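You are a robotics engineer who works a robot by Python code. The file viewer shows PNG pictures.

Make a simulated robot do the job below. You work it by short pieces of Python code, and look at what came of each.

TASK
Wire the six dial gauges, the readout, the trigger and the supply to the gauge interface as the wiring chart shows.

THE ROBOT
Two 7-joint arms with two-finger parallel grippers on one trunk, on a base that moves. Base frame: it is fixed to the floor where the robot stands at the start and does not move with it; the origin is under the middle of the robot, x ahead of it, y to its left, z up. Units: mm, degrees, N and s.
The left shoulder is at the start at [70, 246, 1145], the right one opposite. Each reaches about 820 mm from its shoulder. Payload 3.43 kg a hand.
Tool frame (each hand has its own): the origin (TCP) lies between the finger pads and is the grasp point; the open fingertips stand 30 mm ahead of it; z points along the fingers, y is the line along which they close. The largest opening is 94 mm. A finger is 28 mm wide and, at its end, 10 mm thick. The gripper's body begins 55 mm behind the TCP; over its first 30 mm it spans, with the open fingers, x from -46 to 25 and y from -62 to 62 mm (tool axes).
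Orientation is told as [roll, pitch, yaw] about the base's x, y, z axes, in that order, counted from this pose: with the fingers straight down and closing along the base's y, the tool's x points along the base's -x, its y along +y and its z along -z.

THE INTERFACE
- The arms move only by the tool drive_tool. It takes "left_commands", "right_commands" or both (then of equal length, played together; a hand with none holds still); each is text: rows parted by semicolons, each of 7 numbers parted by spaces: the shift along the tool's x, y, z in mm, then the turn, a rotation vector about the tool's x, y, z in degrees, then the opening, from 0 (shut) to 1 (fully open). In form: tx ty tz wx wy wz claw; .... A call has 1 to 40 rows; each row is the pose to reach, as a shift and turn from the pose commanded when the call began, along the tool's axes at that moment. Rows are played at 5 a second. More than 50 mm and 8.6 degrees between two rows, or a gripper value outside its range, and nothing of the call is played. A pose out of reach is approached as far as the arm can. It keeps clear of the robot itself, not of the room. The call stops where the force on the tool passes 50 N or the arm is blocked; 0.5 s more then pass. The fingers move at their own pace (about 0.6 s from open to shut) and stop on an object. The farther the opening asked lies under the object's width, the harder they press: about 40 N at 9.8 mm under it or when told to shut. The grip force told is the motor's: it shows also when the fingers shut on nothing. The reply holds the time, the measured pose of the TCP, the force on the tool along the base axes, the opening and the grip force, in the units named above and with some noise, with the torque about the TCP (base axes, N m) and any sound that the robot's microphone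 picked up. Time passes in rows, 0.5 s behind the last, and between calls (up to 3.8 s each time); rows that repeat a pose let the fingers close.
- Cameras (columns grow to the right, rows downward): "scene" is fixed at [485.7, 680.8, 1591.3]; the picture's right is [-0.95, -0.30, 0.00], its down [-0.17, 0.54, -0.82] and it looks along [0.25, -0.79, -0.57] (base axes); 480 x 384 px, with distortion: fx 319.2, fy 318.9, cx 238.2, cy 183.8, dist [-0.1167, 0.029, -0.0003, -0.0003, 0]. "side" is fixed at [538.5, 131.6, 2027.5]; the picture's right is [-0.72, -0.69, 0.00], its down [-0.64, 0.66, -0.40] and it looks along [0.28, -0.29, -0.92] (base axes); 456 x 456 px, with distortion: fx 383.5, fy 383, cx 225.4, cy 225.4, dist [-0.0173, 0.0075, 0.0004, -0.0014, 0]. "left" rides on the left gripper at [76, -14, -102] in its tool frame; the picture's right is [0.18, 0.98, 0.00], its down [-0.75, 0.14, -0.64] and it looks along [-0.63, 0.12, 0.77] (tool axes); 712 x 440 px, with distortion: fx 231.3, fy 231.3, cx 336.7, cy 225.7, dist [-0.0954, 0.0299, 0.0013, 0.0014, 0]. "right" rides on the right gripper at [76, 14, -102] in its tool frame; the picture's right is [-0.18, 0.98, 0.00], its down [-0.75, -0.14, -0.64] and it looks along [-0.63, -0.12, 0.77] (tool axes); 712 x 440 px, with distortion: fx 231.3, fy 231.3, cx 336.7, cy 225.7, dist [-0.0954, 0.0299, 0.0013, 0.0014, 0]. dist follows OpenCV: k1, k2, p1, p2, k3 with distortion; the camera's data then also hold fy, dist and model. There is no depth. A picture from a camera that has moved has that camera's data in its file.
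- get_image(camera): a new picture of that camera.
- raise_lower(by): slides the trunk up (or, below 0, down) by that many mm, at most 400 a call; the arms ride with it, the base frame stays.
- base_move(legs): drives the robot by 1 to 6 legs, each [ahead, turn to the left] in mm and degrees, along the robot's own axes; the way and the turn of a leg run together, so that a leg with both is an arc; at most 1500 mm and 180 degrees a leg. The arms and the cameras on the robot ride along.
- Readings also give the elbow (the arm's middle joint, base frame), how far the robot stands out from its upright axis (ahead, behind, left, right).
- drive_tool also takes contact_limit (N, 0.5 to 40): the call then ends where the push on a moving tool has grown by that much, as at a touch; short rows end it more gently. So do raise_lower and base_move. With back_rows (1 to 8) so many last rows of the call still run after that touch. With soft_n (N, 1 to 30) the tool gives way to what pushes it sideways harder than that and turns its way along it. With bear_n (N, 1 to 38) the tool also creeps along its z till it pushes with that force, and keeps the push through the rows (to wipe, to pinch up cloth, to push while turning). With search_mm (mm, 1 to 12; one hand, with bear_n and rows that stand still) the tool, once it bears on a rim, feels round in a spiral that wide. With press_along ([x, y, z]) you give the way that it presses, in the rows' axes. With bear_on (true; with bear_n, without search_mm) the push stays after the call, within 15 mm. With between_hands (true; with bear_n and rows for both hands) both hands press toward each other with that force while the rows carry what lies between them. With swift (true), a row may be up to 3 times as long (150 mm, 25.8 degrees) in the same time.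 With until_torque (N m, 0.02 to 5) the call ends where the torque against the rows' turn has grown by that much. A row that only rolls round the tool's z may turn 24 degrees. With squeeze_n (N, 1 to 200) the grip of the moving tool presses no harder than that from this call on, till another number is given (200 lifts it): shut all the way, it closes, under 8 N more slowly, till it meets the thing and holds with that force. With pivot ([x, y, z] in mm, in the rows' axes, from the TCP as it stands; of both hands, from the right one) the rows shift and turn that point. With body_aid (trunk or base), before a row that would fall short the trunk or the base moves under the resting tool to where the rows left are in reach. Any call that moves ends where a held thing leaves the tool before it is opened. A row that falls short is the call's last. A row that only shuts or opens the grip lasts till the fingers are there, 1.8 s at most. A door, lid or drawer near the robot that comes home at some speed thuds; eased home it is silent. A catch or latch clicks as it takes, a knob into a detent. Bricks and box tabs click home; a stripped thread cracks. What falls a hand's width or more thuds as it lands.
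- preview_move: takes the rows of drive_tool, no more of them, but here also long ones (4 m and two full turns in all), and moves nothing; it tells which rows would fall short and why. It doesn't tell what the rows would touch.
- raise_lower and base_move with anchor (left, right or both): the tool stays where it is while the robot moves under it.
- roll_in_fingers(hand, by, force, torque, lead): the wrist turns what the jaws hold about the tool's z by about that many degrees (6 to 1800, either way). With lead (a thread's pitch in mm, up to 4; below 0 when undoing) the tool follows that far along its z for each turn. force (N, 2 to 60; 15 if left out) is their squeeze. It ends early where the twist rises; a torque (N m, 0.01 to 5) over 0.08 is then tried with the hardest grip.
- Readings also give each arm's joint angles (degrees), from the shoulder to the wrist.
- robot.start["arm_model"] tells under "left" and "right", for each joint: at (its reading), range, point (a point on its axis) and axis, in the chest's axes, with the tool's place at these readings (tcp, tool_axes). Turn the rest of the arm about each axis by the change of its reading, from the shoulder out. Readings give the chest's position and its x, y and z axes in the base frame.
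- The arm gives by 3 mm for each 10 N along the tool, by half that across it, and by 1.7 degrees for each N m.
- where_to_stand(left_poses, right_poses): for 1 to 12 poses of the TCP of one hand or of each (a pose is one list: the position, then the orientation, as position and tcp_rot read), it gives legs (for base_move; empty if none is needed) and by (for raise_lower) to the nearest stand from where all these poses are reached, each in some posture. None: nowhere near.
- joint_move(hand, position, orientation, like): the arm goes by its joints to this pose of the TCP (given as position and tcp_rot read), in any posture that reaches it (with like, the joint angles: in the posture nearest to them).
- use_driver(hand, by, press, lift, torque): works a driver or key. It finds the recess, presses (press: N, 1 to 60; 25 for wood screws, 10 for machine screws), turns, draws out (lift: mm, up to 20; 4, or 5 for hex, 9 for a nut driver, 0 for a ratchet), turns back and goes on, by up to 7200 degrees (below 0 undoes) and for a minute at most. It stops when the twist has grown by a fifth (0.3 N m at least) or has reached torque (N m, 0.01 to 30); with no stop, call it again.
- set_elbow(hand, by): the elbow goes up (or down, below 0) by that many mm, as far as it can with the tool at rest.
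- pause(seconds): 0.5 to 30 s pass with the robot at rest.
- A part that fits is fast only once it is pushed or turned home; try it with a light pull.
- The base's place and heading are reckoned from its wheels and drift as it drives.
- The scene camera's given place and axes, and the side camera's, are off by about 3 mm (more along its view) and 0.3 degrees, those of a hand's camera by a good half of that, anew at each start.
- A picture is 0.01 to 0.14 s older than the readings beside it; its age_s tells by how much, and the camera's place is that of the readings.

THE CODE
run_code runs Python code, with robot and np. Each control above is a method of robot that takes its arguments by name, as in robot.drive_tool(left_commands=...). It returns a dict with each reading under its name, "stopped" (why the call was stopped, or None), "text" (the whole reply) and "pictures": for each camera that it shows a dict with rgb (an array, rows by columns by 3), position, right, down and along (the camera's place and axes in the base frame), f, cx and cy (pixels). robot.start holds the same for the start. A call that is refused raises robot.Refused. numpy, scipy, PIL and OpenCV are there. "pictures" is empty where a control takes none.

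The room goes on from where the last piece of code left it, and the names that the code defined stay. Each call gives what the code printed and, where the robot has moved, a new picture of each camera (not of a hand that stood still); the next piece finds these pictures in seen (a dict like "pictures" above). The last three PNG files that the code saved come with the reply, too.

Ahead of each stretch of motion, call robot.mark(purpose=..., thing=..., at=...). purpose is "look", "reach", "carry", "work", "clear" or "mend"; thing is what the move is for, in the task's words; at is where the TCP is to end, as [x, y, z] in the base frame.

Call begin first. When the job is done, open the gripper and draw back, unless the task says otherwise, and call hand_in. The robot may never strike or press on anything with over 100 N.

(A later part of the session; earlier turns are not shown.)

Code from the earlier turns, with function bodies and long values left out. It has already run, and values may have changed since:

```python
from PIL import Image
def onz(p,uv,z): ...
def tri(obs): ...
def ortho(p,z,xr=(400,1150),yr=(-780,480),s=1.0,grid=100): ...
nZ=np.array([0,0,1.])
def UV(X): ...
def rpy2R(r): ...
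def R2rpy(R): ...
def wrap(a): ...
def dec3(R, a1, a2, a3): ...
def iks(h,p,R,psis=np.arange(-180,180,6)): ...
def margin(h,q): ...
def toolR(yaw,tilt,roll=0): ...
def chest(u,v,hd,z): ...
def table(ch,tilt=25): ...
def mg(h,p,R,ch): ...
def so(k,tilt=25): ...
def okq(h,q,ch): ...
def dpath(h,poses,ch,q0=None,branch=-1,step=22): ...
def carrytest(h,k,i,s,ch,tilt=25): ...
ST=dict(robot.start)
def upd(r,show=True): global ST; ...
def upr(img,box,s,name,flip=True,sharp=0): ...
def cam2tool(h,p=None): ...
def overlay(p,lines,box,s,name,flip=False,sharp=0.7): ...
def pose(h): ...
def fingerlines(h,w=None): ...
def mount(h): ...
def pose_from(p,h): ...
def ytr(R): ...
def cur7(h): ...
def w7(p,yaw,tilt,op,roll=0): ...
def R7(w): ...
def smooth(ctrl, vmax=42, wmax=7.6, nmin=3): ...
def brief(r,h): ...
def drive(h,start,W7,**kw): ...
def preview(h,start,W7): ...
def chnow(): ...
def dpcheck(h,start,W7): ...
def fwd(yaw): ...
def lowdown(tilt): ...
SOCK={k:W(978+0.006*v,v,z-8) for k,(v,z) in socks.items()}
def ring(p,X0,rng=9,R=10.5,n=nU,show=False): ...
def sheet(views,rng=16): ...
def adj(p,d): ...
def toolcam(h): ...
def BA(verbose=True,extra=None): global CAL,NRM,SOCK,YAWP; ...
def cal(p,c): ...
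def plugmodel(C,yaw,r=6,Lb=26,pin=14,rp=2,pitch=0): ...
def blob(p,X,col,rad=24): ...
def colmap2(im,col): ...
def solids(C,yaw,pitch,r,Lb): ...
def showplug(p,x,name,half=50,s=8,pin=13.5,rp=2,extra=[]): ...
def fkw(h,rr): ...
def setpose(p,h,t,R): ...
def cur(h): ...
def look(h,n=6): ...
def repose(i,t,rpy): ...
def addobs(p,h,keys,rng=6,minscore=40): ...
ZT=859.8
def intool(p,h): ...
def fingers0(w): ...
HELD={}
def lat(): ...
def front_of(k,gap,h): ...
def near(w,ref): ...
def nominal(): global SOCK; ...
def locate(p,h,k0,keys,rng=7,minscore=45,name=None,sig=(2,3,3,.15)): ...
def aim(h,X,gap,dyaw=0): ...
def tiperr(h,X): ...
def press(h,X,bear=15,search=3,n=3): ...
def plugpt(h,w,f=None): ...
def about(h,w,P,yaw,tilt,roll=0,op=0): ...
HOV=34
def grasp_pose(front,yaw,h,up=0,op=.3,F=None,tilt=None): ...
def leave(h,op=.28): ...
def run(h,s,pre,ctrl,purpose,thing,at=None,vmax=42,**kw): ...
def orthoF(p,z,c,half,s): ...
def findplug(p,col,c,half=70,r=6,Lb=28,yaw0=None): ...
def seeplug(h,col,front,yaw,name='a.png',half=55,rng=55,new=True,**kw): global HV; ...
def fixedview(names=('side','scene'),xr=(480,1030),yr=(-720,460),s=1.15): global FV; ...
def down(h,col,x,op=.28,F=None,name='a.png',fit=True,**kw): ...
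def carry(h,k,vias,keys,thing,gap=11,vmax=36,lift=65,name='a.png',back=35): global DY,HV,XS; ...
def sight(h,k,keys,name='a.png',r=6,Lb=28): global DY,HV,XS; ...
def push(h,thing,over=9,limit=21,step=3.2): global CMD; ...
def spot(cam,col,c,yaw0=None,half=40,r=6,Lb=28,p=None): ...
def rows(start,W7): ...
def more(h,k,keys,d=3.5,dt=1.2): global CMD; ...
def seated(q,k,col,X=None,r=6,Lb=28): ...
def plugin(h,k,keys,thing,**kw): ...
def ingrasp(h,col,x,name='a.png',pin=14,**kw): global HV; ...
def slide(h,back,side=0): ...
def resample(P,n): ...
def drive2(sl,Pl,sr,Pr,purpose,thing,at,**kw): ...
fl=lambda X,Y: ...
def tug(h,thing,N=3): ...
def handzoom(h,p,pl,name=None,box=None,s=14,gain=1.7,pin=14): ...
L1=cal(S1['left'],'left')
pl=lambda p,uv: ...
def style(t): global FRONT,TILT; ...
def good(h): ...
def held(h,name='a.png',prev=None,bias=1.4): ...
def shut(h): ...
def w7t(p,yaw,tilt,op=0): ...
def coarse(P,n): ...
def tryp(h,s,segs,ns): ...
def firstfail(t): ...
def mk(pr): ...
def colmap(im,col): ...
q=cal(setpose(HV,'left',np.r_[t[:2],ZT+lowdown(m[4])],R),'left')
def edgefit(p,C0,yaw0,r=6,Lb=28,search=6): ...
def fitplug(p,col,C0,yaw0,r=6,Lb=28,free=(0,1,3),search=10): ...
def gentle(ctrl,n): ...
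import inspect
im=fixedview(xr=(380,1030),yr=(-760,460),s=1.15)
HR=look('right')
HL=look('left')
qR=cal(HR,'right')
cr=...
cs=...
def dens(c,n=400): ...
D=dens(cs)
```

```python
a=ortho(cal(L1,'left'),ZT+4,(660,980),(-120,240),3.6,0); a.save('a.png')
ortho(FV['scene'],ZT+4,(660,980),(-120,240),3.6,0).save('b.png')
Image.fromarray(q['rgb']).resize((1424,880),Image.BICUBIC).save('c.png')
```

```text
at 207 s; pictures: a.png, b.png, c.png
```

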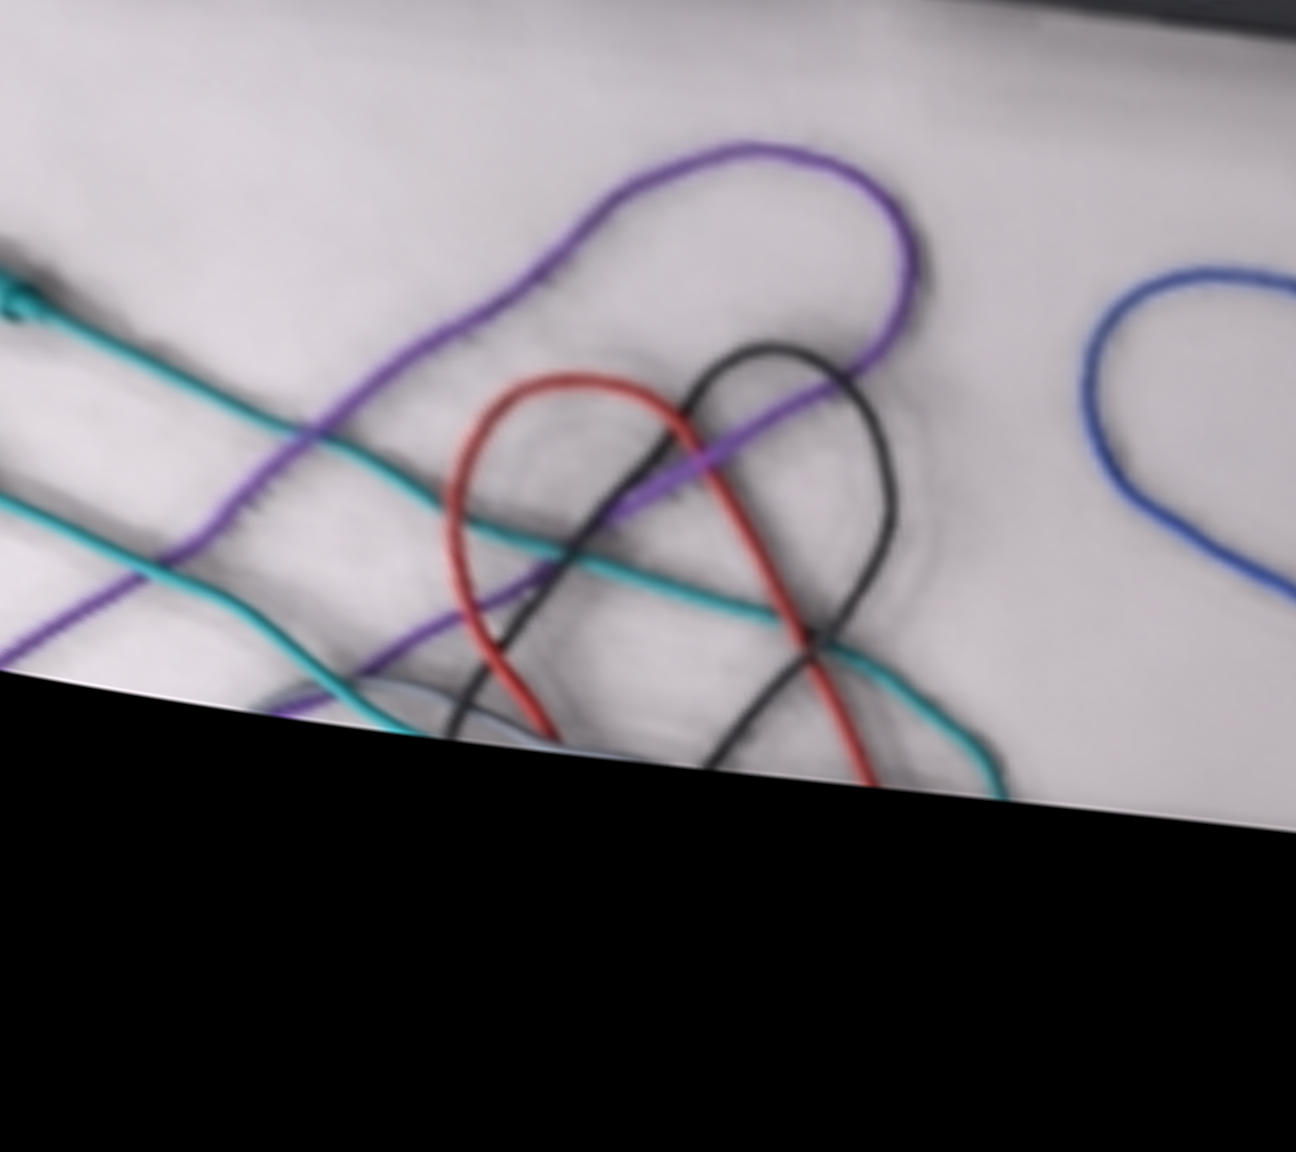

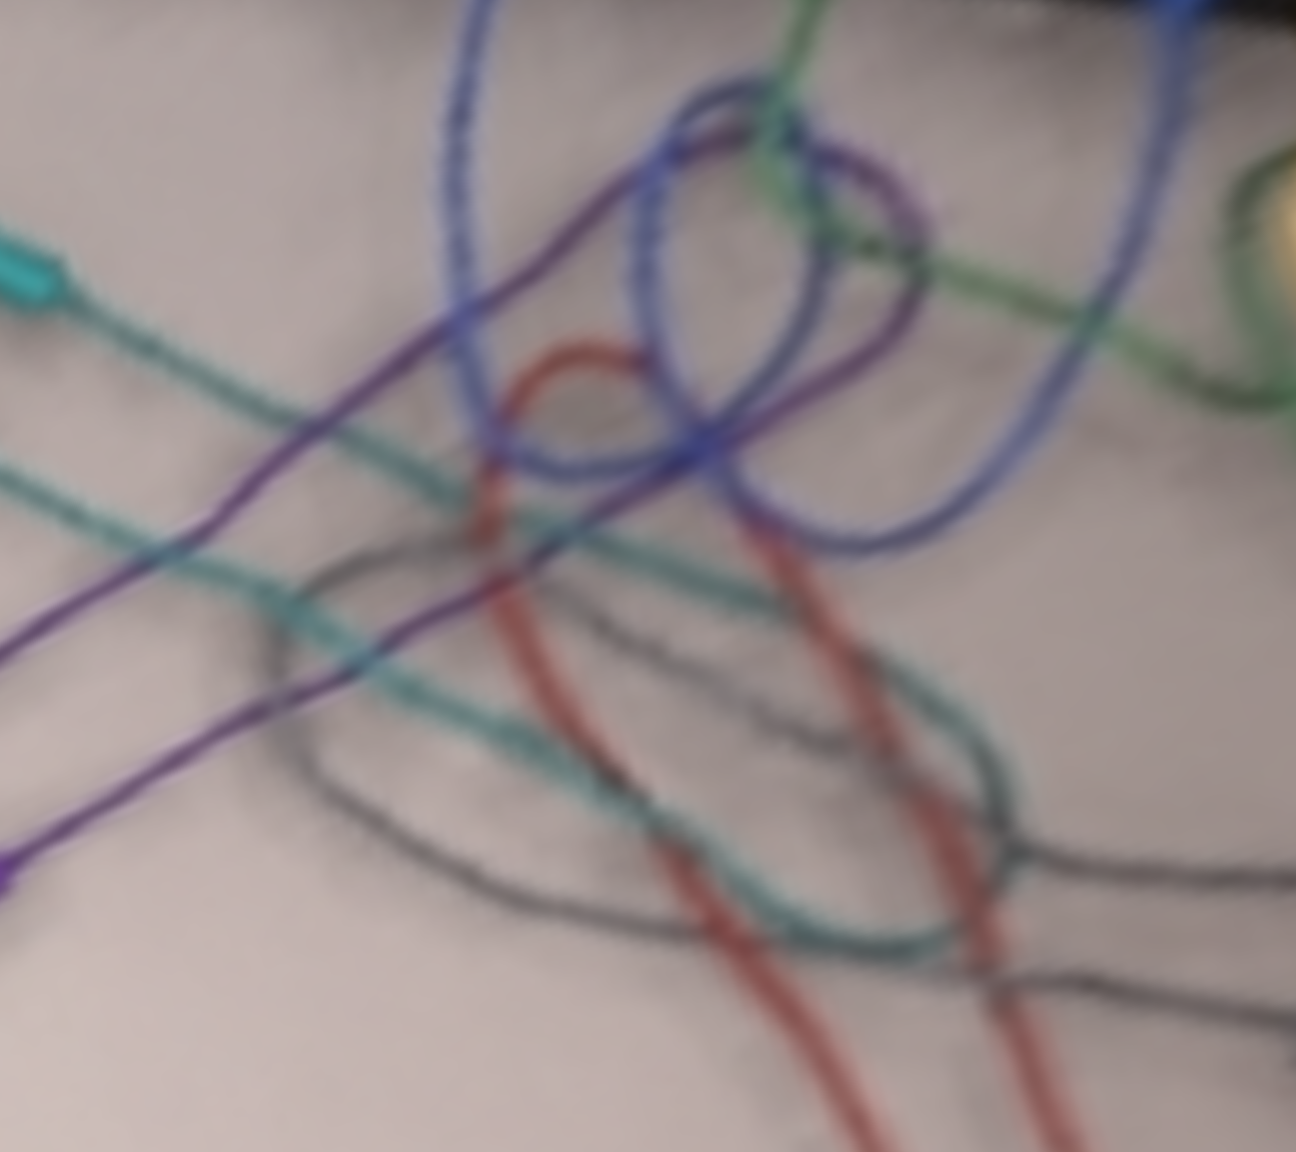

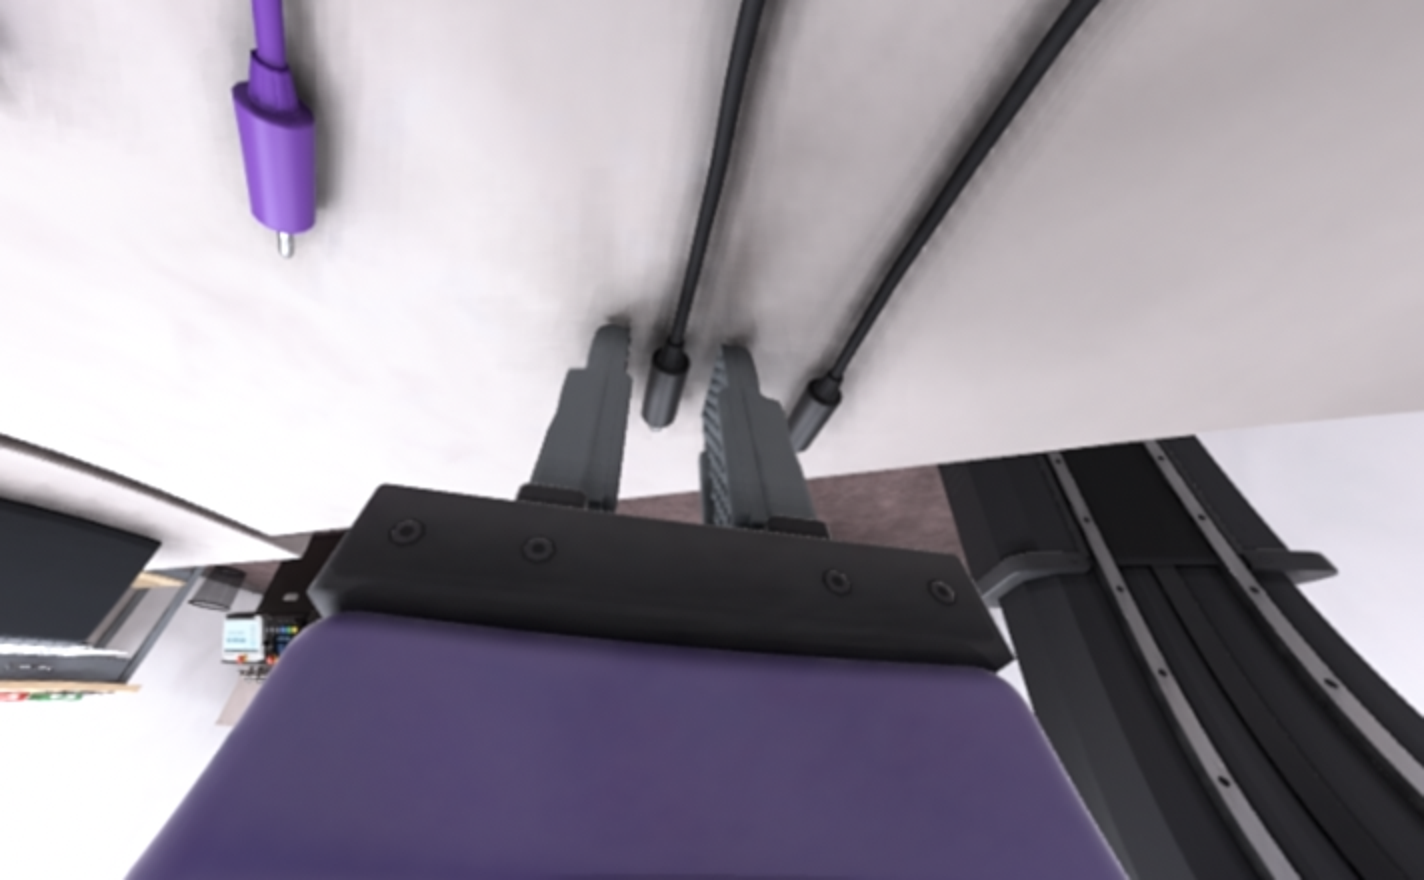

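```python
for c in ('side','scene'):
    xp0=spot(c,'purple',(770,284),120,25,p=FV[c]); xp1=spot(c,'purple',(728,258),120,22,p=FV[c])
style(22)
s,o,u=leave('left')
for name,xy in (('p0',(762,292)),('p1',(719,267))):
    for yw in (120,-240):
        g=grasp_pose(xy,yw,'left',HOV,.33); G=grasp_pose(xy,yw,'left',0,.33)
        P=smooth([o,u,w7t([820,-100,1090],-8+(yw+8)*.3,18,.33),w7t([760,200,1040],-8+(yw+8)*.85,22,.33),g])
        print(name,yw,len(P)); tryp('left',s,[P,[g,G]],[20,1])
print(ST['left_joint angles'],ST['right_joint angles'],ST['chest position'])
print([ (j['range']) for j in robot.start['arm_model']['left']['joints']] if 'joints' in robot.start['arm_model']['left'] else robot.start['arm_model']['left'])
```

```text
side purple score 285 [767.46 295.13 865.8  118.56]
side purple score 272 [722.73 267.12 865.8  121.17]
scene purple score 288 [767.65 293.74 865.8  119.61]
scene purple score 281 [723.04 265.85 865.8  121.42]
p0 120 23
[20, 21] every row is in reach
p0 -240 34
[20, 21] every row is in reach
p1 120 22
[20, 21] every row is in reach
p1 -240 34
[20, 21] every row is in reach
[106.0, -7.7, 41.9, 53.5, -41.6, -64.1, 77.5] [126.1, 89.9, 61.9, 115.5, -41.5, -109.3, -15.8] [306.5, -77.0, 1241.2]
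{'at': [141.9, -7.16, 23.15, 43.74, 33.09, -121.8, 63.29], 'range': [[-66.0, 170.0], [-23.0, 147.0], [-147.0, 147.0], [2.0, 144.0], [-164.0, 164.0], [-164.0, 164.0], [-172.0, 172.0]], 'point': [[69.8, 177.2, 0.1], [69.8, 246.4, 0.1], [123.0, 235.6, 67.9], [267.6, 198.7, 208.2], [364.0, 166.0, 252.7], [573.6, 84.2, 285.8], [573.6, 84.2, 230.8]], 'axis': [[0.0, -1.0, 0.0001], [-0.787, 0.0001, 0.6169], [-0.6121, 0.1246, -0.7809], [0.3802, 0.9123, -0.1524], [-0.9216, 0.3598, -0.1453], [-0.7735, -0.3893, 0.5001], [-0.0003, 0.0003, 1.0]], 'slides': [False, False, False, False, False, False, False], 'tcp': [573.7, 84.2, 95.8], 'tool_axes': [[-1.0, -0.0002, -0.0003], [-0.0002, 1.0, -0.0003], [0.0003, -0.0003, -1.0]]}
at 207 s; pictures: scene, side
```

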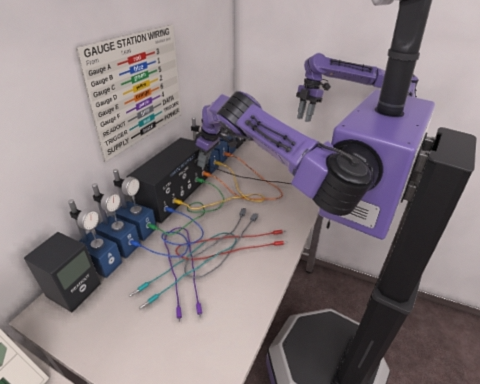

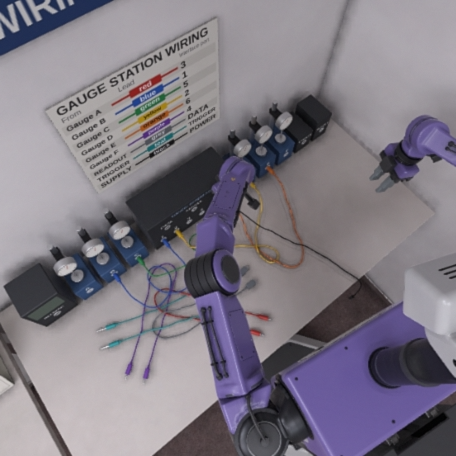

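```python
sr=cur7('right')
for tl in (0,-12,10):
    Pn=w7t([507,-376,ZT+lowdown(abs(tl))+6],10,tl,.33)
    R_1=smooth([sr,w7t([540,-440,1060],30,tl,.33),w7t(Pn[:3]+[0,0,80],10,tl,.33),Pn])
    R_2=smooth([Pn,w7t(Pn[:3]+[10,-5,130],8,tl),w7t([640,-490,1070],0,5),w7t([745,-620,990],-10,5),w7t([760,-635,ZT+45],-10,5)])
    g=grasp_pose((553,-468),140,'right',HOV,.33,22.5,12); G=grasp_pose((553,-468),140,'right',0,.33,22.5,12)
    R_3=smooth([R_2[-1],w7t([750,-625,990],10,8),w7t([640,-540,990],120,12),g])
    e=w7(SOCK['S']-NRM*45+nZ*26,YAWP,12,0)
    R_4=smooth([G,w7t(G[:3]+[0,0,65],140,12),w7t([700,-640,980],50,12),w7t(e[:3]-NRM*35+[0,0,8],YAWP,12),e])
    print(tl,[len(P) for P in (R_1,R_2,R_3,R_4)]); tryp('right',sr,[R_1,R_2,R_3,[g,G],R_4],[8,8,10,1,12])
s,o,u=leave('left')
g=grasp_pose((719,265),121,'left',HOV,.33); G=grasp_pose((719,265),121,'left',0,.33)
PL=smooth([o,u,w7t([820,-100,1090],30,18,.33),w7t([760,200,1040],102,22,.33),g])
for X,Y in ((820,130),(800,170),(840,80)):
    up=smooth([G,w7t(G[:3]+[5,-8,80],115,22),w7t([770,220,1070],85,28),w7t([X,Y+40,1200],50,45),w7t([X+10,Y,1360],20,70),w7t([X,Y,1520],5,85),w7t([X,Y,1650],0,90)])
    tr=smooth([up[-1],w7t([790,-200,1650],-42,90),w7t([690,-480,1630],-68,90)])
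    print(X,Y); tryp('left',s,[PL,[g,G],up,tr],[10,1,16,10])
```

```text
0 [12, 15, 23, 23]
[8, 16, 26, 27, 39] right hand would fall short: row 4, 5, 6, 7, 9, 10, 39 (row 4: joint 4 at its end (1 is at the shoulder); short by 10.0 mm and 2.0 degrees; the last pose is in reach with the trunk moved by -100.0 mm; with body_aid the robot looks for a place from which the ro
-12 [12, 15, 23, 23]
[8, 16, 26, 27, 39] right hand would fall short: row 39 (row 39: the arm is stretched; short by 12.0 mm and 1.0 degrees; the last pose is in reach with the trunk moved by -100.0 mm; with body_aid the robot looks for a place from which the rows are in reach)
10 [11, 15, 23, 23]
[8, 16, 26, 27, 39] right hand would fall short: row 4, 5, 6, 7, 8, 9, 10, 39 (row 4: joint 4 at its end (1 is at the shoulder); short by 23.0 mm and 4.0 degrees; the last pose is in reach with the trunk moved by -100.0 mm; with body_aid the robot looks for a place from which the
820 130
[10, 11, 27, 37] left hand would fall short: row 17, 18, 19, 20, 21, 22, 23, 24, 25, 26, 27, 28, 29, 30, 31, 32, 33, 34, 35, 36, 37 (row 17: the arm would meet the robot's body; short by 7.0 mm and 2.0 degrees; no clear posture reaches the last pose from here; it does with the
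800 170
[10, 11, 27, 37] left hand would fall short: row 17, 18, 19, 20, 21, 22, 23, 24, 25, 26, 27, 28, 29, 30, 31, 32, 33, 34, 35, 36, 37 (row 17: the arm would meet the robot's body; short by 12.0 mm and 4.0 degrees; no clear posture reaches the last pose from here; it does with th
840 80
[10, 11, 27, 37] left hand would fall short: row 37 (row 37: the arm would meet the robot's body; short by 31.0 mm and 3.0 degrees; no clear posture reaches the last pose from here; it does with the base 100.0 mm ahead and 0.0 to the left; with body_aid the robot looks for a p
at 207 s; pictures: scene, side
```

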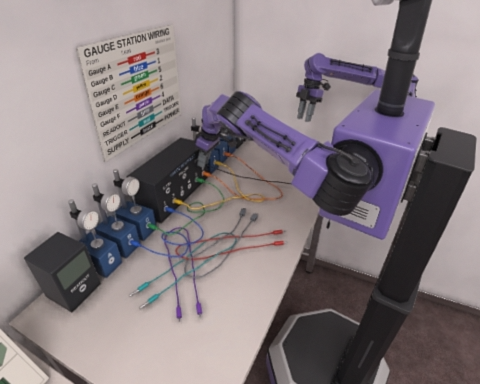

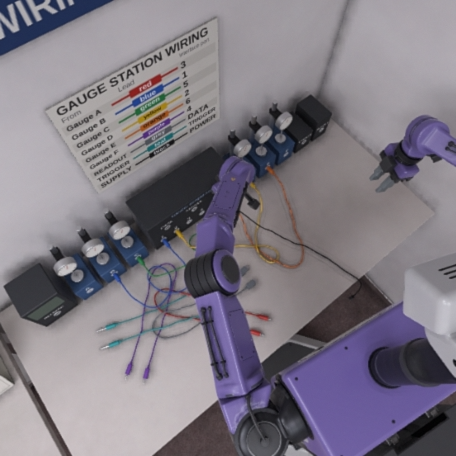

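```python
for tl,F,rl in ((12,22.5,0),(16,24.3,0),(19,25,0),(22,26,0),(12,22.5,10),(12,22.5,15),(16,24.3,10),(16,24.3,15),(12,22.5,20)):
  for k in ('S','T'):
    Rm=toolR(YAWP,tl,-rl); R0_=toolR(YAWP,tl,0); off=R0_.T@(-NRM*(F-6)+nZ*(lowdown(tl)-6))
    e=w7(SOCK[k]+Rm@off,YAWP,tl,0,-rl); a=e.copy(); a[:3]-=NRM*60
    P=smooth([sr,w7t([700,-640,980],30,12),a,e])
    print(k,tl,rl,np.round(-Rm[:,2],2),end=' '); tryp('right',sr,[P],[14])
```

```text
S 12 0 [-0.21  0.03  0.98] [12] right hand would fall short: row 10, 11, 12 (row 10: the arm is stretched; short by 11.0 mm and 2.0 degrees; no clear posture reaches the last pose from here; it does with the base 100.0 mm ahead and 0.0 to the left; with body_aid the robot looks for a place f
T 12 0 [-0.21  0.03  0.98] [12] every row is in reach
S 16 0 [-0.27  0.04  0.96] [12] right hand would fall short: row 11, 12 (row 11: the arm is stretched; short by 22.0 mm and 2.0 degrees; no clear posture reaches the last pose from here; it does with the base 100.0 mm ahead and 0.0 to the left; with body_aid the robot looks for a place from 
T 16 0 [-0.27  0.04  0.96] [12] every row is in reach
S 19 0 [-0.32  0.05  0.95] [12] right hand would fall short: row 11, 12 (row 11: the arm is stretched; short by 13.0 mm and 1.0 degrees; no clear posture reaches the last pose from here; it does with the base 100.0 mm ahead and 0.0 to the left; it does with the tool turned by [-23.0, -18.0, 
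T 19 0 [-0.32  0.05  0.95] [12] every row is in reach
S 22 0 [-0.37  0.05  0.93] [12] right hand would fall short: row 11, 12 (row 11: the arm is stretched; short by 3.0 mm and 0.0 degrees; the last pose is in reach with the trunk moved by -50.0 mm; with body_aid the robot looks for a place from which the rows are in reach)
T 22 0 [-0.37  0.05  0.93] [12] every row is in reach
S 12 10 [-0.18  0.2   0.96] [12] right hand would fall short: row 11, 12 (row 11: the arm is stretched; short by 16.0 mm and 1.0 degrees; no clear posture reaches the last pose from here; it does with the base 100.0 mm ahead and 0.0 to the left; with body_aid the robot looks for a place from 
T 12 10 [-0.18  0.2   0.96] [12] every row is in reach
S 12 15 [-0.17  0.28  0.94] [13] right hand would fall short: row 12, 13 (row 12: the arm is stretched; short by 10.0 mm and 1.0 degrees; no clear posture reaches the last pose from here; it does with the base 100.0 mm ahead and 0.0 to the left; it does with the tool turned by [-4.0, -29.0, 8
T 12 15 [-0.17  0.28  0.94] [12] every row is in reach
S 16 10 [-0.25  0.2   0.95] [12] right hand would fall short: row 11, 12 (row 11: the arm is stretched; short by 3.0 mm and 0.0 degrees; the last pose is in reach with the trunk moved by -50.0 mm; with body_aid the robot looks for a place from which the rows are in reach)
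T 16 10 [-0.25  0.2   0.95] [12] every row is in reach
S 16 15 [-0.24  0.28  0.93] [13] right hand would fall short: row 13 (row 13: the arm is stretched; short by 4.0 mm and 0.0 degrees; the last pose is in reach with the trunk moved by -50.0 mm; with body_aid the robot looks for a place from which the rows are in reach)
T 16 15 [-0.24  0.28  0.93] [12] every row is in reach
S 12 20 [-0.16  0.36  0.92] [13] right hand would fall short: row 12, 13 (row 12: the arm is stretched; short by 3.0 mm and 0.0 degrees; the last pose is in reach with the trunk moved by -50.0 mm; with body_aid the robot looks for a place from which the rows are in reach)
T 12 20 [-0.16  0.36  0.92] [13] every row is in reach
at 207 s; pictures: scene, side
```

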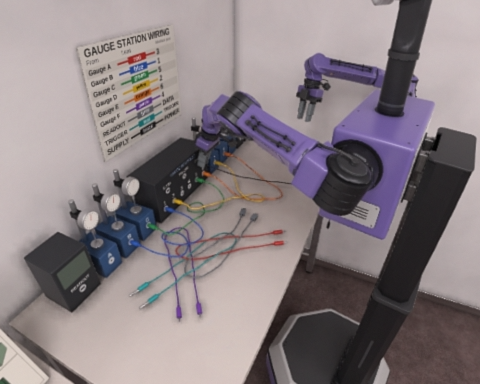

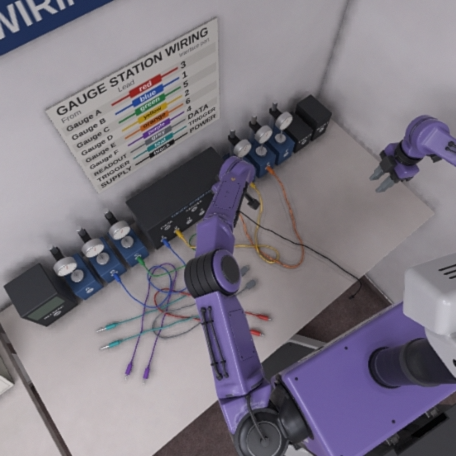

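```python
import io,contextlib,time
def quiet(f,*a,**k):
    with contextlib.redirect_stdout(io.StringIO()): return f(*a,**k)
for tl,F,rl in ((18,24.7,22),(16,24.3,25)):
  for ex in (6,16,24):
    Rm=toolR(YAWP,tl,-rl); R0_=toolR(YAWP,tl,0); off=R0_.T@(-NRM*(F-ex)+nZ*(lowdown(tl)-6))
    e=w7(SOCK['S']+Rm@off,YAWP,tl,0,-rl); a=e.copy(); a[:3]-=NRM*60
    P=smooth([sr,w7t([700,-640,980],30,12),a,e]); print(tl,rl,ex,end=' '); tryp('right',sr,[P],[14])
s,o,u=leave('left')
g=grasp_pose((719,265),121,'left',HOV,.33); G=grasp_pose((719,265),121,'left',0,.33)
PL=smooth([o,u,w7t([820,-100,1090],30,18,.33),w7t([760,200,1040],102,22,.33),g])
HELD['left']=dict(front=26.5,pin=14,down=lowdown(22)-6,tilt=22,r=6,Lb=28); e4=front_of('4',11,'left')
def mkp(pr,G,e,LX=(690,-470)):
    X,Y,y1,y2,y3,y4,t1,t2,t3,t4,y5,t5,y6,t6=pr
    up=smooth([G,w7t(G[:3]+[5,-8,80],G[3]-6,G[4]),w7t([(X+G[0])/2,(Y+G[1])/2,1070],(G[3]+y1)/2,(G[4]+t1)/2-4),w7t([X,Y,1190],y1,t1),w7t([X,Y,1360],y2,t2),w7t([X-10,Y,1520],y3,t3),w7t([X-20,Y,1650],y4,t4)])
    tr=smooth([up[-1],w7t([(X-20+LX[0])/2+15,(Y+LX[1])/2,1650],(y4+y5)/2,(t4+t5)/2),w7t([LX[0],LX[1],1630],y5,t5)])
    dn=smooth([tr[-1],w7t([LX[0],LX[1],1550],y5,t5),w7t([790,-380,1380],y6,t6),w7t([850,-270,1170],-25,40),w7t(e[:3]-NRM*50+[0,-5,50],-10,23),e])
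    return up,tr,dn
rng=np.random.default_rng(1); best_=None; t0=time.time()
base=np.array([840,80,50,20,5,0,45,70,85,90,-68,90,-55,70.]); sg=np.array([15,20,20,20,20,20,12,12,8,8,12,8,12,10.])
for it in range(60):
    pr=base+(rng.normal(size=14)*sg if it else 0)
    t=quiet(tryp,'left',s,[PL,[g,G],*mkp(pr,G,e4)],[8,1,13,8,10]); ff=firstfail(t)
    if best_ is None or ff>best_[0]: best_=(ff,pr); print(it,ff,np.round(pr),t[:150]); base=base*.5+pr*.5
    if ff==99 or time.time()-t0>200: break
```

```text
18 22 6 [13] every row is in reach
18 22 16 [13] every row is in reach
18 22 24 [13] right hand would fall short: row 13 (row 13: the arm is stretched; short by 7.0 mm and 0.0 degrees; the last pose is in reach with the trunk moved by -50.0 mm; with body_aid the robot looks for a place from which the rows are in reach)
16 25 6 [13] every row is in reach
16 25 16 [13] every row is in reach
16 25 24 [13] right hand would fall short: row 13 (row 13: the arm is stretched; short by 10.0 mm and 0.0 degrees; the last pose is in reach with the trunk moved by -50.0 mm; with body_aid the robot looks for a place from which the rows are in reach)
0 30 [840.  80.  50.  20.   5.   0.  45.  70.  85.  90. -68.  90. -55.  70.] left hand would fall short: row 30 (row 30: the arm would meet the robot's body; short by 15.0 mm and 2.0 degrees; another posture of the arm reaches 
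1 99 [845.  96.  57.  -6.  23.   9.  39.  77.  88.  92. -68.  94. -64.  68.] every row is in reach
at 207 s; pictures: scene, side
```

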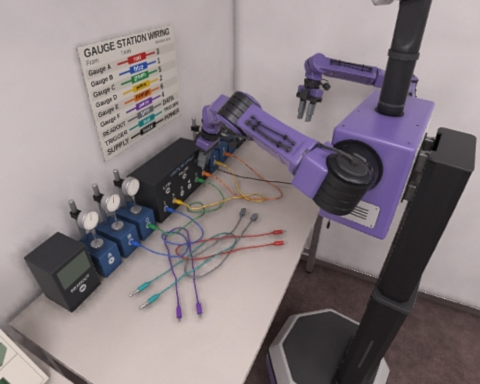

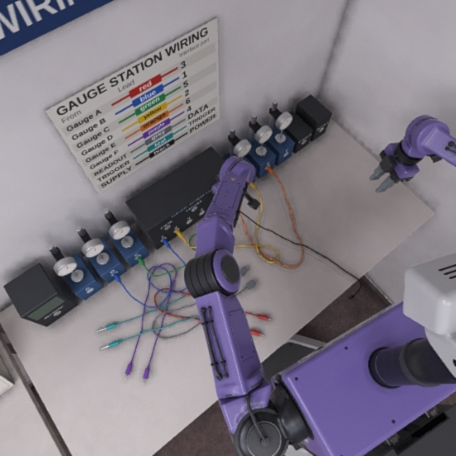

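```python
PRP=best_[1].copy()
s,o,u=leave('left'); sr=cur7('right')
g=grasp_pose((764,292.5),119.5,'left',HOV,.33); G=grasp_pose((764,292.5),119.5,'left',0,.33)
PL=np.array([o,o]+list(smooth([o,u,w7t([830,-100,1085],30,18,.33),w7t([795,220,1040],102,22,.33),g])))
t=tryp('left',s,[PL,[g,G],*mkp(PRP,G,e4)],[8,1,13,8,10])
Pn=w7t([509,-375.5,ZT+lowdown(12)+6],9.5,-12,.33)
R_1=smooth([sr,w7t([545,-440,1060],30,-12,.33),w7t(Pn[:3]+[0,0,80],9.5,-12,.33),Pn],vmax=22)
print(len(PL),len(R_1))
r=drive2(s,PL,sr,R_1,'mend','black lead hanging over the table edge (left hand on to the purple lead)',Pn[:3])
HR=look('right'); Image.fromarray(HR['rgb']).resize((1424,880),Image.BICUBIC).save('a.png'); print(cur7('right')-Pn,cur7('left')-g)
```

```text
[8, 9, 22, 30, 40] every row is in reach
24 17
preview 24 every row is in reach
t=213.2 stop=None pos=[772.6, 269.8, 931.4] rot=[0.4, -22.5, 119.4] F=[0.4, 0.8, -0.1] T=[0.0, -0.01, 0.01] w=30.4 g=0.1 q=[134.7, 17.7, -20.9, 113.4, -26.1, -37.0, 151.7] el=[678.9, 170.0, 1416.5] chest=[305.3, -76.5, 1241.4]
   >> left joints allow a turn about the tool's z of: [360.0, -80.0] | right joints allow a turn about the tool's z of: [100.0, -240.0]
t=213.2 stop=None pos=[508.4, -374.9, 898.6] rot=[0.0, 12.0, 9.8] F=[-1.2, -0.2, -0.5] T=[-0.03, 0.0, -0.02] w=30.0 g=0.1 q=[99.1, 60.9, 47.5, 135.4, -78.9, -84.2, 71.8] el=[382.4, -610.2, 1247.6] chest=[305.3, -76.5, 1241.4]
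   >> left joints allow a turn about the tool's z of: [360.0, -80.0] | right joints allow a turn about the tool's z of: [100.0, -240.0]
[-0.6   0.6   0.54  0.3  -0.    0.    0.  ] [-4.2  -0.07  4.54  0.05  0.5   0.37  0.  ]
at 213 s; pictures: scene, right, left, side, a.png
```

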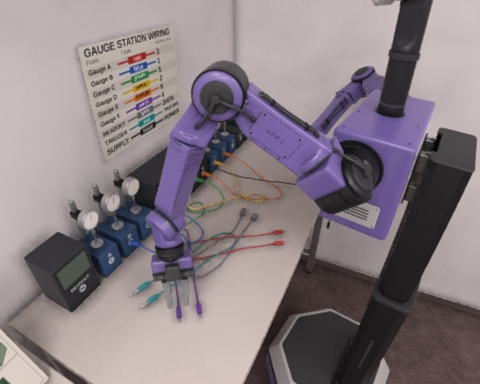

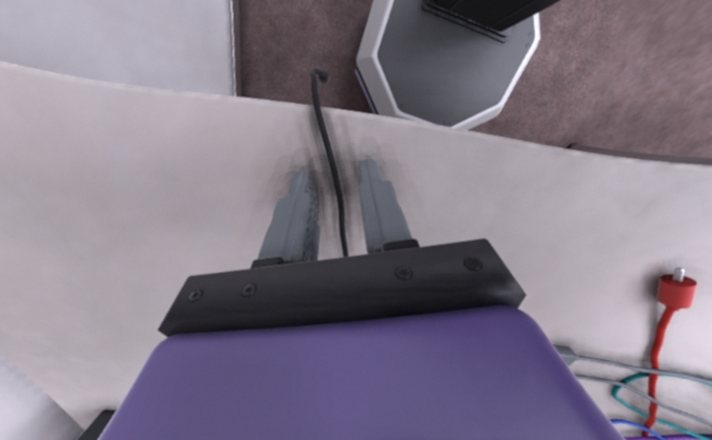

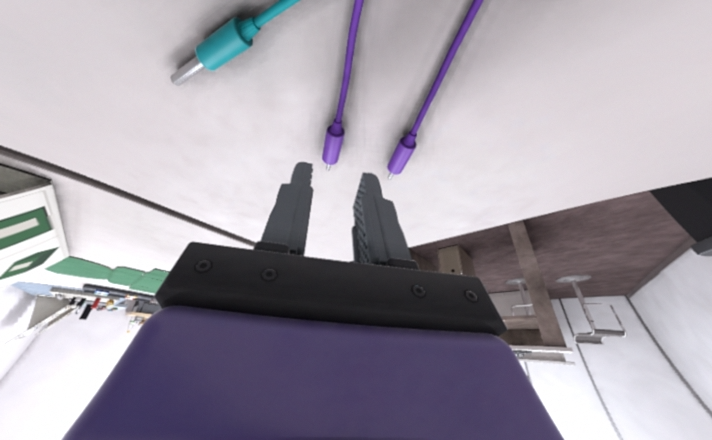

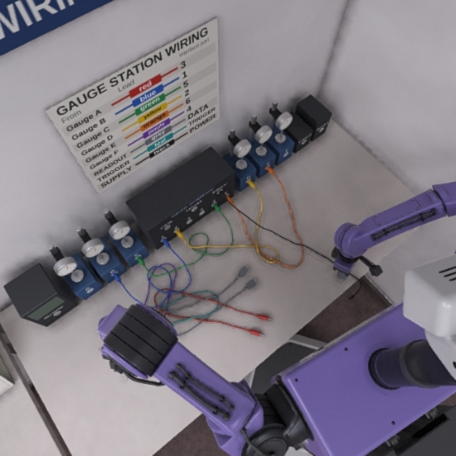

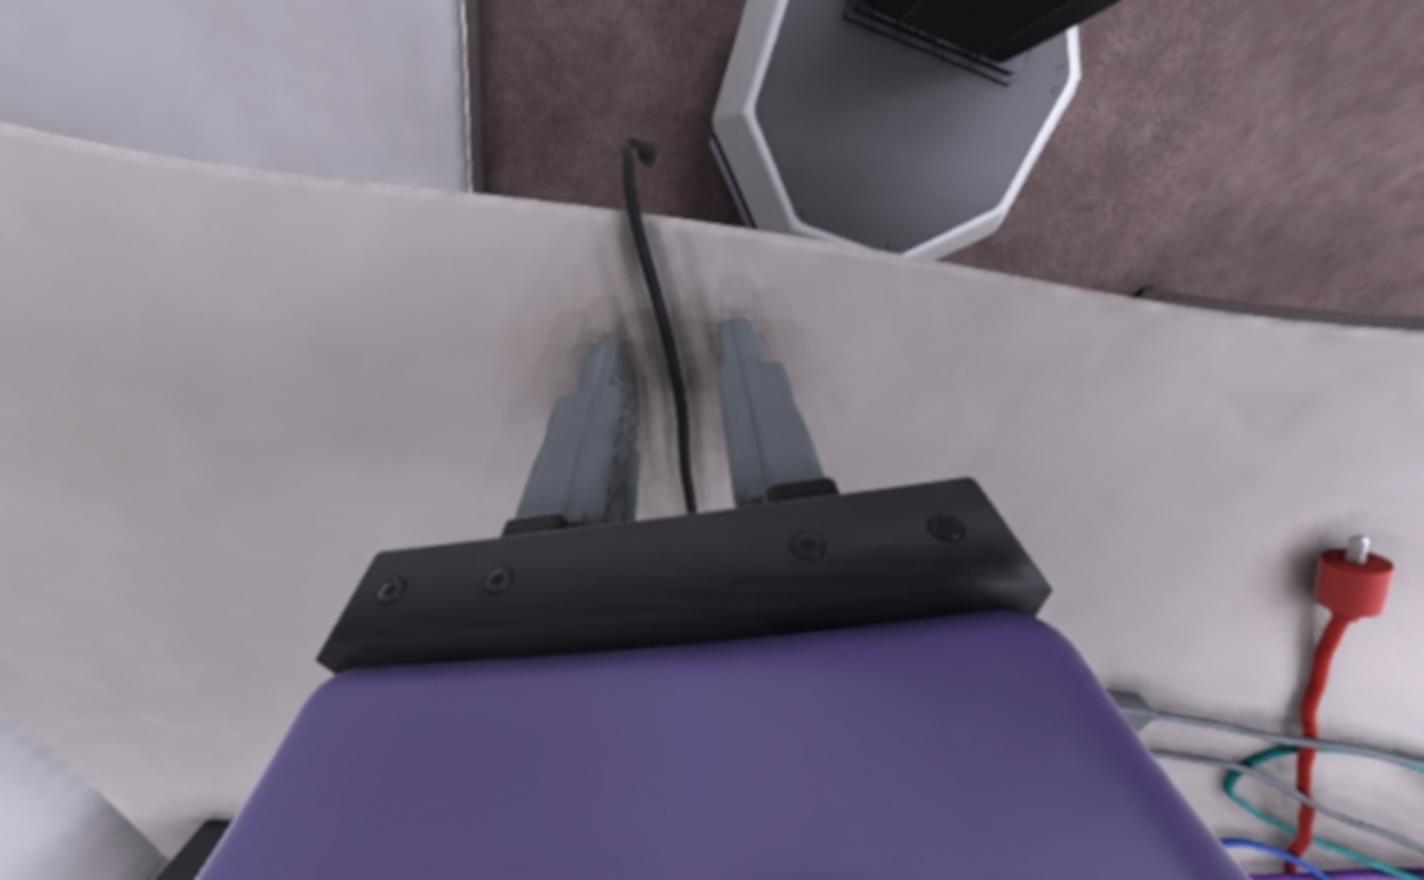

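```python
s=cur7('right'); c=s.copy(); c[6]=0
robot.mark(purpose='mend',thing='black lead: draw its loose plug back onto the table',at=[765,-610,905])
r=drive('right',s,[c],squeeze_n=15)
print(r['right_opening'] if 'right_opening' in r else r['text'])
if 1.0<float(r.get('right_opening',3))<7:
    s=cur7('right'); s[6]=0
    P=smooth([s,w7t(s[:3]+[14,-8,120],10,-12),w7t([625,-470,1065],12,-6),w7t([740,-568,1060],15,0),w7t([765,-608,960],18,3),w7t([765,-610,905],20,4)],vmax=26)
    PR=SOCK['PWR']-NRM*38; print(np.round(np.linalg.norm(P[:,:3]-[0,0,20]-PR,axis=1)))
    if preview('right',s,P): r=drive('right',s,P)
    fixedview(xr=(400,1000),yr=(-760,-100),s=1.4).save('a.png')
```

```text
t=215.1 stop=None pos=[508.0, -374.7, 898.7] rot=[0.1, 12.0, 9.6] F=[0.5, 0.6, -0.5] T=[0.0, 0.01, 0.01] w=3.3 g=15.8 q=[99.2, 60.8, 47.4, 135.2, -78.6, -84.0, 71.9] el=[380.3, -612.1, 1246.6] chest=[305.4, -76.5, 1241.4]
   >> right joints allow a turn about the tool's z of: [100.0, -240.0]
time: 215.1
left_position: [772.7, 269.6, 931.5]
left_tcp_rot: [0.4, -22.5, 119.3]
left_contact_force: [-0.2, 0.0, 0.3]
left_mean force: [0.07, 0.0, -0.02]
left_wrist_torque: [0.02, -0.03, 0.03]
left_gripper_width: 30.4
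left_grasp_force: 0.1
left_joint angles: [134.7, 17.7, -20.8, 113.4, -26.2, -37.0, 151.7]
left_elbow: [678.9, 170.0, 1416.5]
right_position: [508.0, -374.7, 898.7]
right_tcp_rot: [0.1, 12.0, 9.6]
right_contact_force: [0.5, 0.6, -0.5]
right_mean force: [0.01, 0.07, -0.08]
right_wrist_torque: [0.0, 0.01, 0.01]
right_gripper_width: 3.3
right_grasp_force: 15.8
right_joint angles: [99.2, 60.8, 47.4, 135.2, -78.6, -84.0, 71.9]
right_elbow: [380.3, -612.1, 1246.6]
right joints allow a turn about the tool's z of: [100.0, -240.0]
trunk travel left (down, up): [-821.0, 19.0]
robot x, y, heading: [304.7, -75.5, -17.3]
stands out: [463.0, 272.0, 506.0, 561.0]
chest position: [305.4, -76.5, 1241.4]
chest axes: [[0.9549, -0.2968, -0.0001], [0.2968, 0.9549, 0.0], [0.0001, 0.0, 1.0]]
[421. 415. 409. 403. 396. 389. 382. 374. 366. 359. 354. 350. 347. 346. 347. 349. 352. 355. 360. 364. 370. 375. 378. 380.]
preview 24 rows: every row is in reach
t=220.4 stop=None pos=[764.6, -611.8, 906.6] rot=[0.0, -4.1, 20.1] F=[0.6, 0.5, -0.6] T=[0.03, 0.02, 0.03] w=3.3 g=16.2 q=[89.8, 48.5, 64.7, 67.7, -57.8, -73.8, -0.3] el=[443.3, -586.3, 1225.2] chest=[305.6, -75.4, 1238.7]
   >> right joints allow a turn about the tool's z of: [220.0, -170.0]
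at 220 s; pictures: scene, right, side, a.png
```

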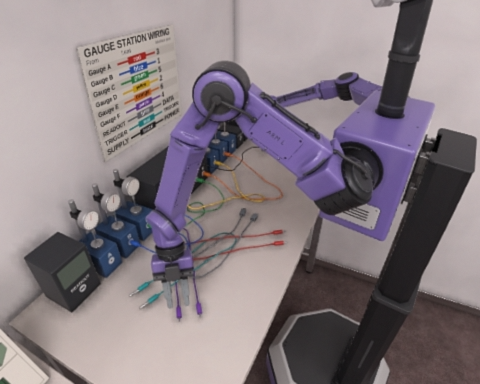

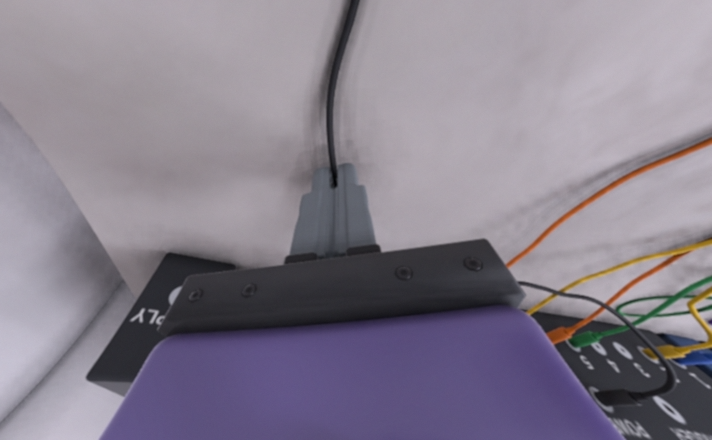

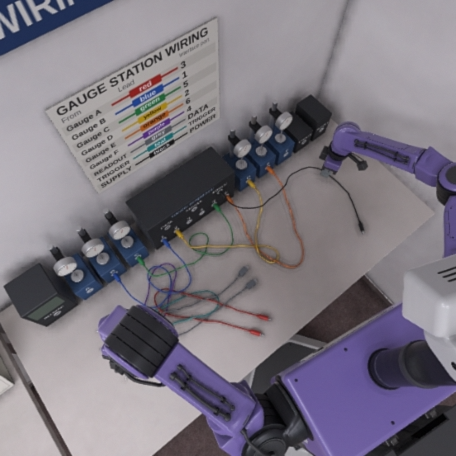

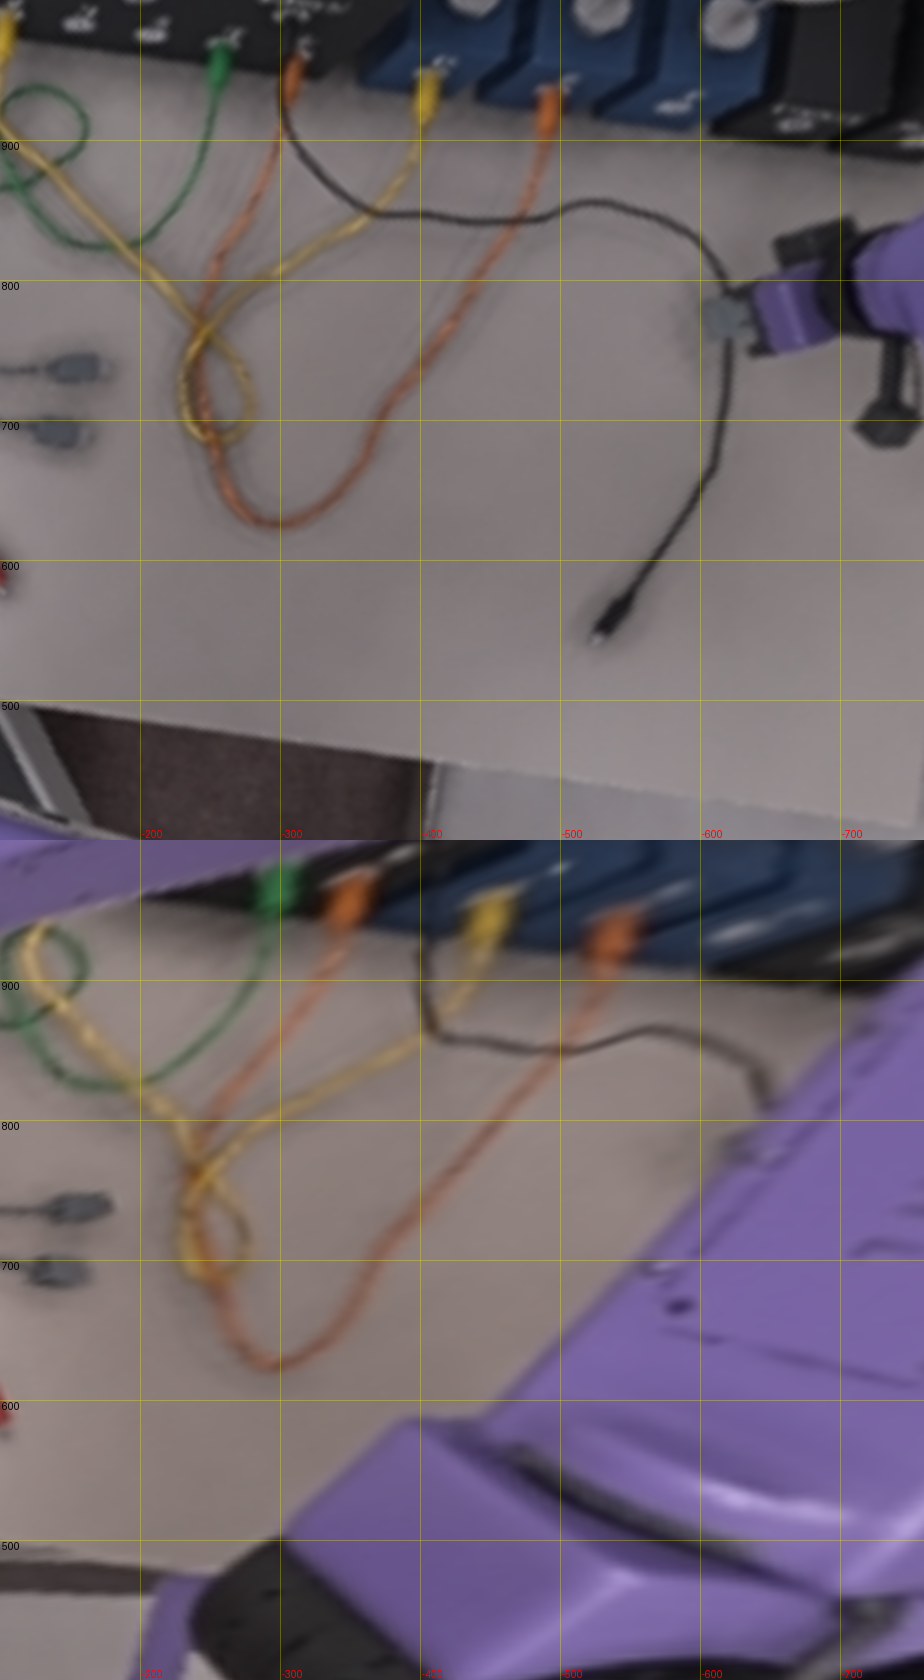

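```python
TILT,FRONT=17,24.5
xb=edgefit(FV['side'],[545,-526,ZT+6],143,search=5); print(xb)
s=cur7('right'); s[6]=0; o=s.copy(); o[6]=.33
g=grasp_pose(xb[:2]-[3,1],xb[3],'right',HOV,.33); G=grasp_pose(xb[:2]-[3,1],xb[3],'right',0,.33)
ctrl=[o,w7t(o[:3]+[0,0,55],24,6,.33),w7t([690,-595,985],80,12,.33),w7t([600,-560,960],132,17,.33),g]
RL=-22
def front_roll(k,gap,h,roll):
    g=HELD[h]; return about(h,cur7(h),SOCK[k]-NRM*(g['pin']+gap),YAWP,g['tilt'],roll)
HELD['right']=dict(front=24.5,pin=10,down=lowdown(17)-6,tilt=17,r=6,Lb=28); eS=front_roll('S',11,'right',RL); eS2=front_roll('S',-22,'right',RL); print(eS)
C4=[G,w7t(G[:3]+[0,0,65],G[3],17),w7t([660,-640,975],70,17),w7(eS[:3]-NRM*40+[0,0,10],YAWP+5,17,0,RL*.9),eS]
t=tryp('right',s,[smooth(ctrl),[g,G],smooth(C4),[eS,eS2]],[14,1,20,1])
if firstfail(t)==99:
    path=np.array([o]+list(smooth(ctrl))); robot.mark(purpose='reach',thing='black lead, loose plug',at=[round(float(v),1) for v in G[:3]])
    r=drive('right',s,path,squeeze_n=200)
    HV=look('right'); q=cal(HV,'right'); Image.fromarray(HV['rgb']).resize((1424,880),Image.BICUBIC).save('b.png')
    x=edgefit(q,np.r_[xb[:2]-[3,1],ZT+6],xb[3],search=6); print(x); showplug(q,x,'a.png',55,8,pin=10)
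```

```text
[ 550.19 -530.33  865.8   142.48    0.      6.     28.  ]
[ 838.18 -712.19  929.75   -7.98   17.    -22.      0.  ]
[14, 15, 35, 36] every row is in reach
t=225.0 stop=None pos=[567.1, -545.6, 926.1] rot=[0.0, -16.7, 142.2] F=[-0.1, 0.2, -0.2] T=[-0.02, -0.01, 0.03] w=31.3 g=0.1 q=[88.6, 78.2, 69.9, 107.4, -54.6, -96.6, -103.0] el=[298.8, -624.1, 1227.0] chest=[305.7, -76.0, 1239.1]
   >> right joints allow a turn about the tool's z of: [280.0, -70.0]
[ 554.4  -545.58  865.8   155.03    0.      6.     28.  ]
at 225 s; pictures: scene, right, side, b.png, a.png
```

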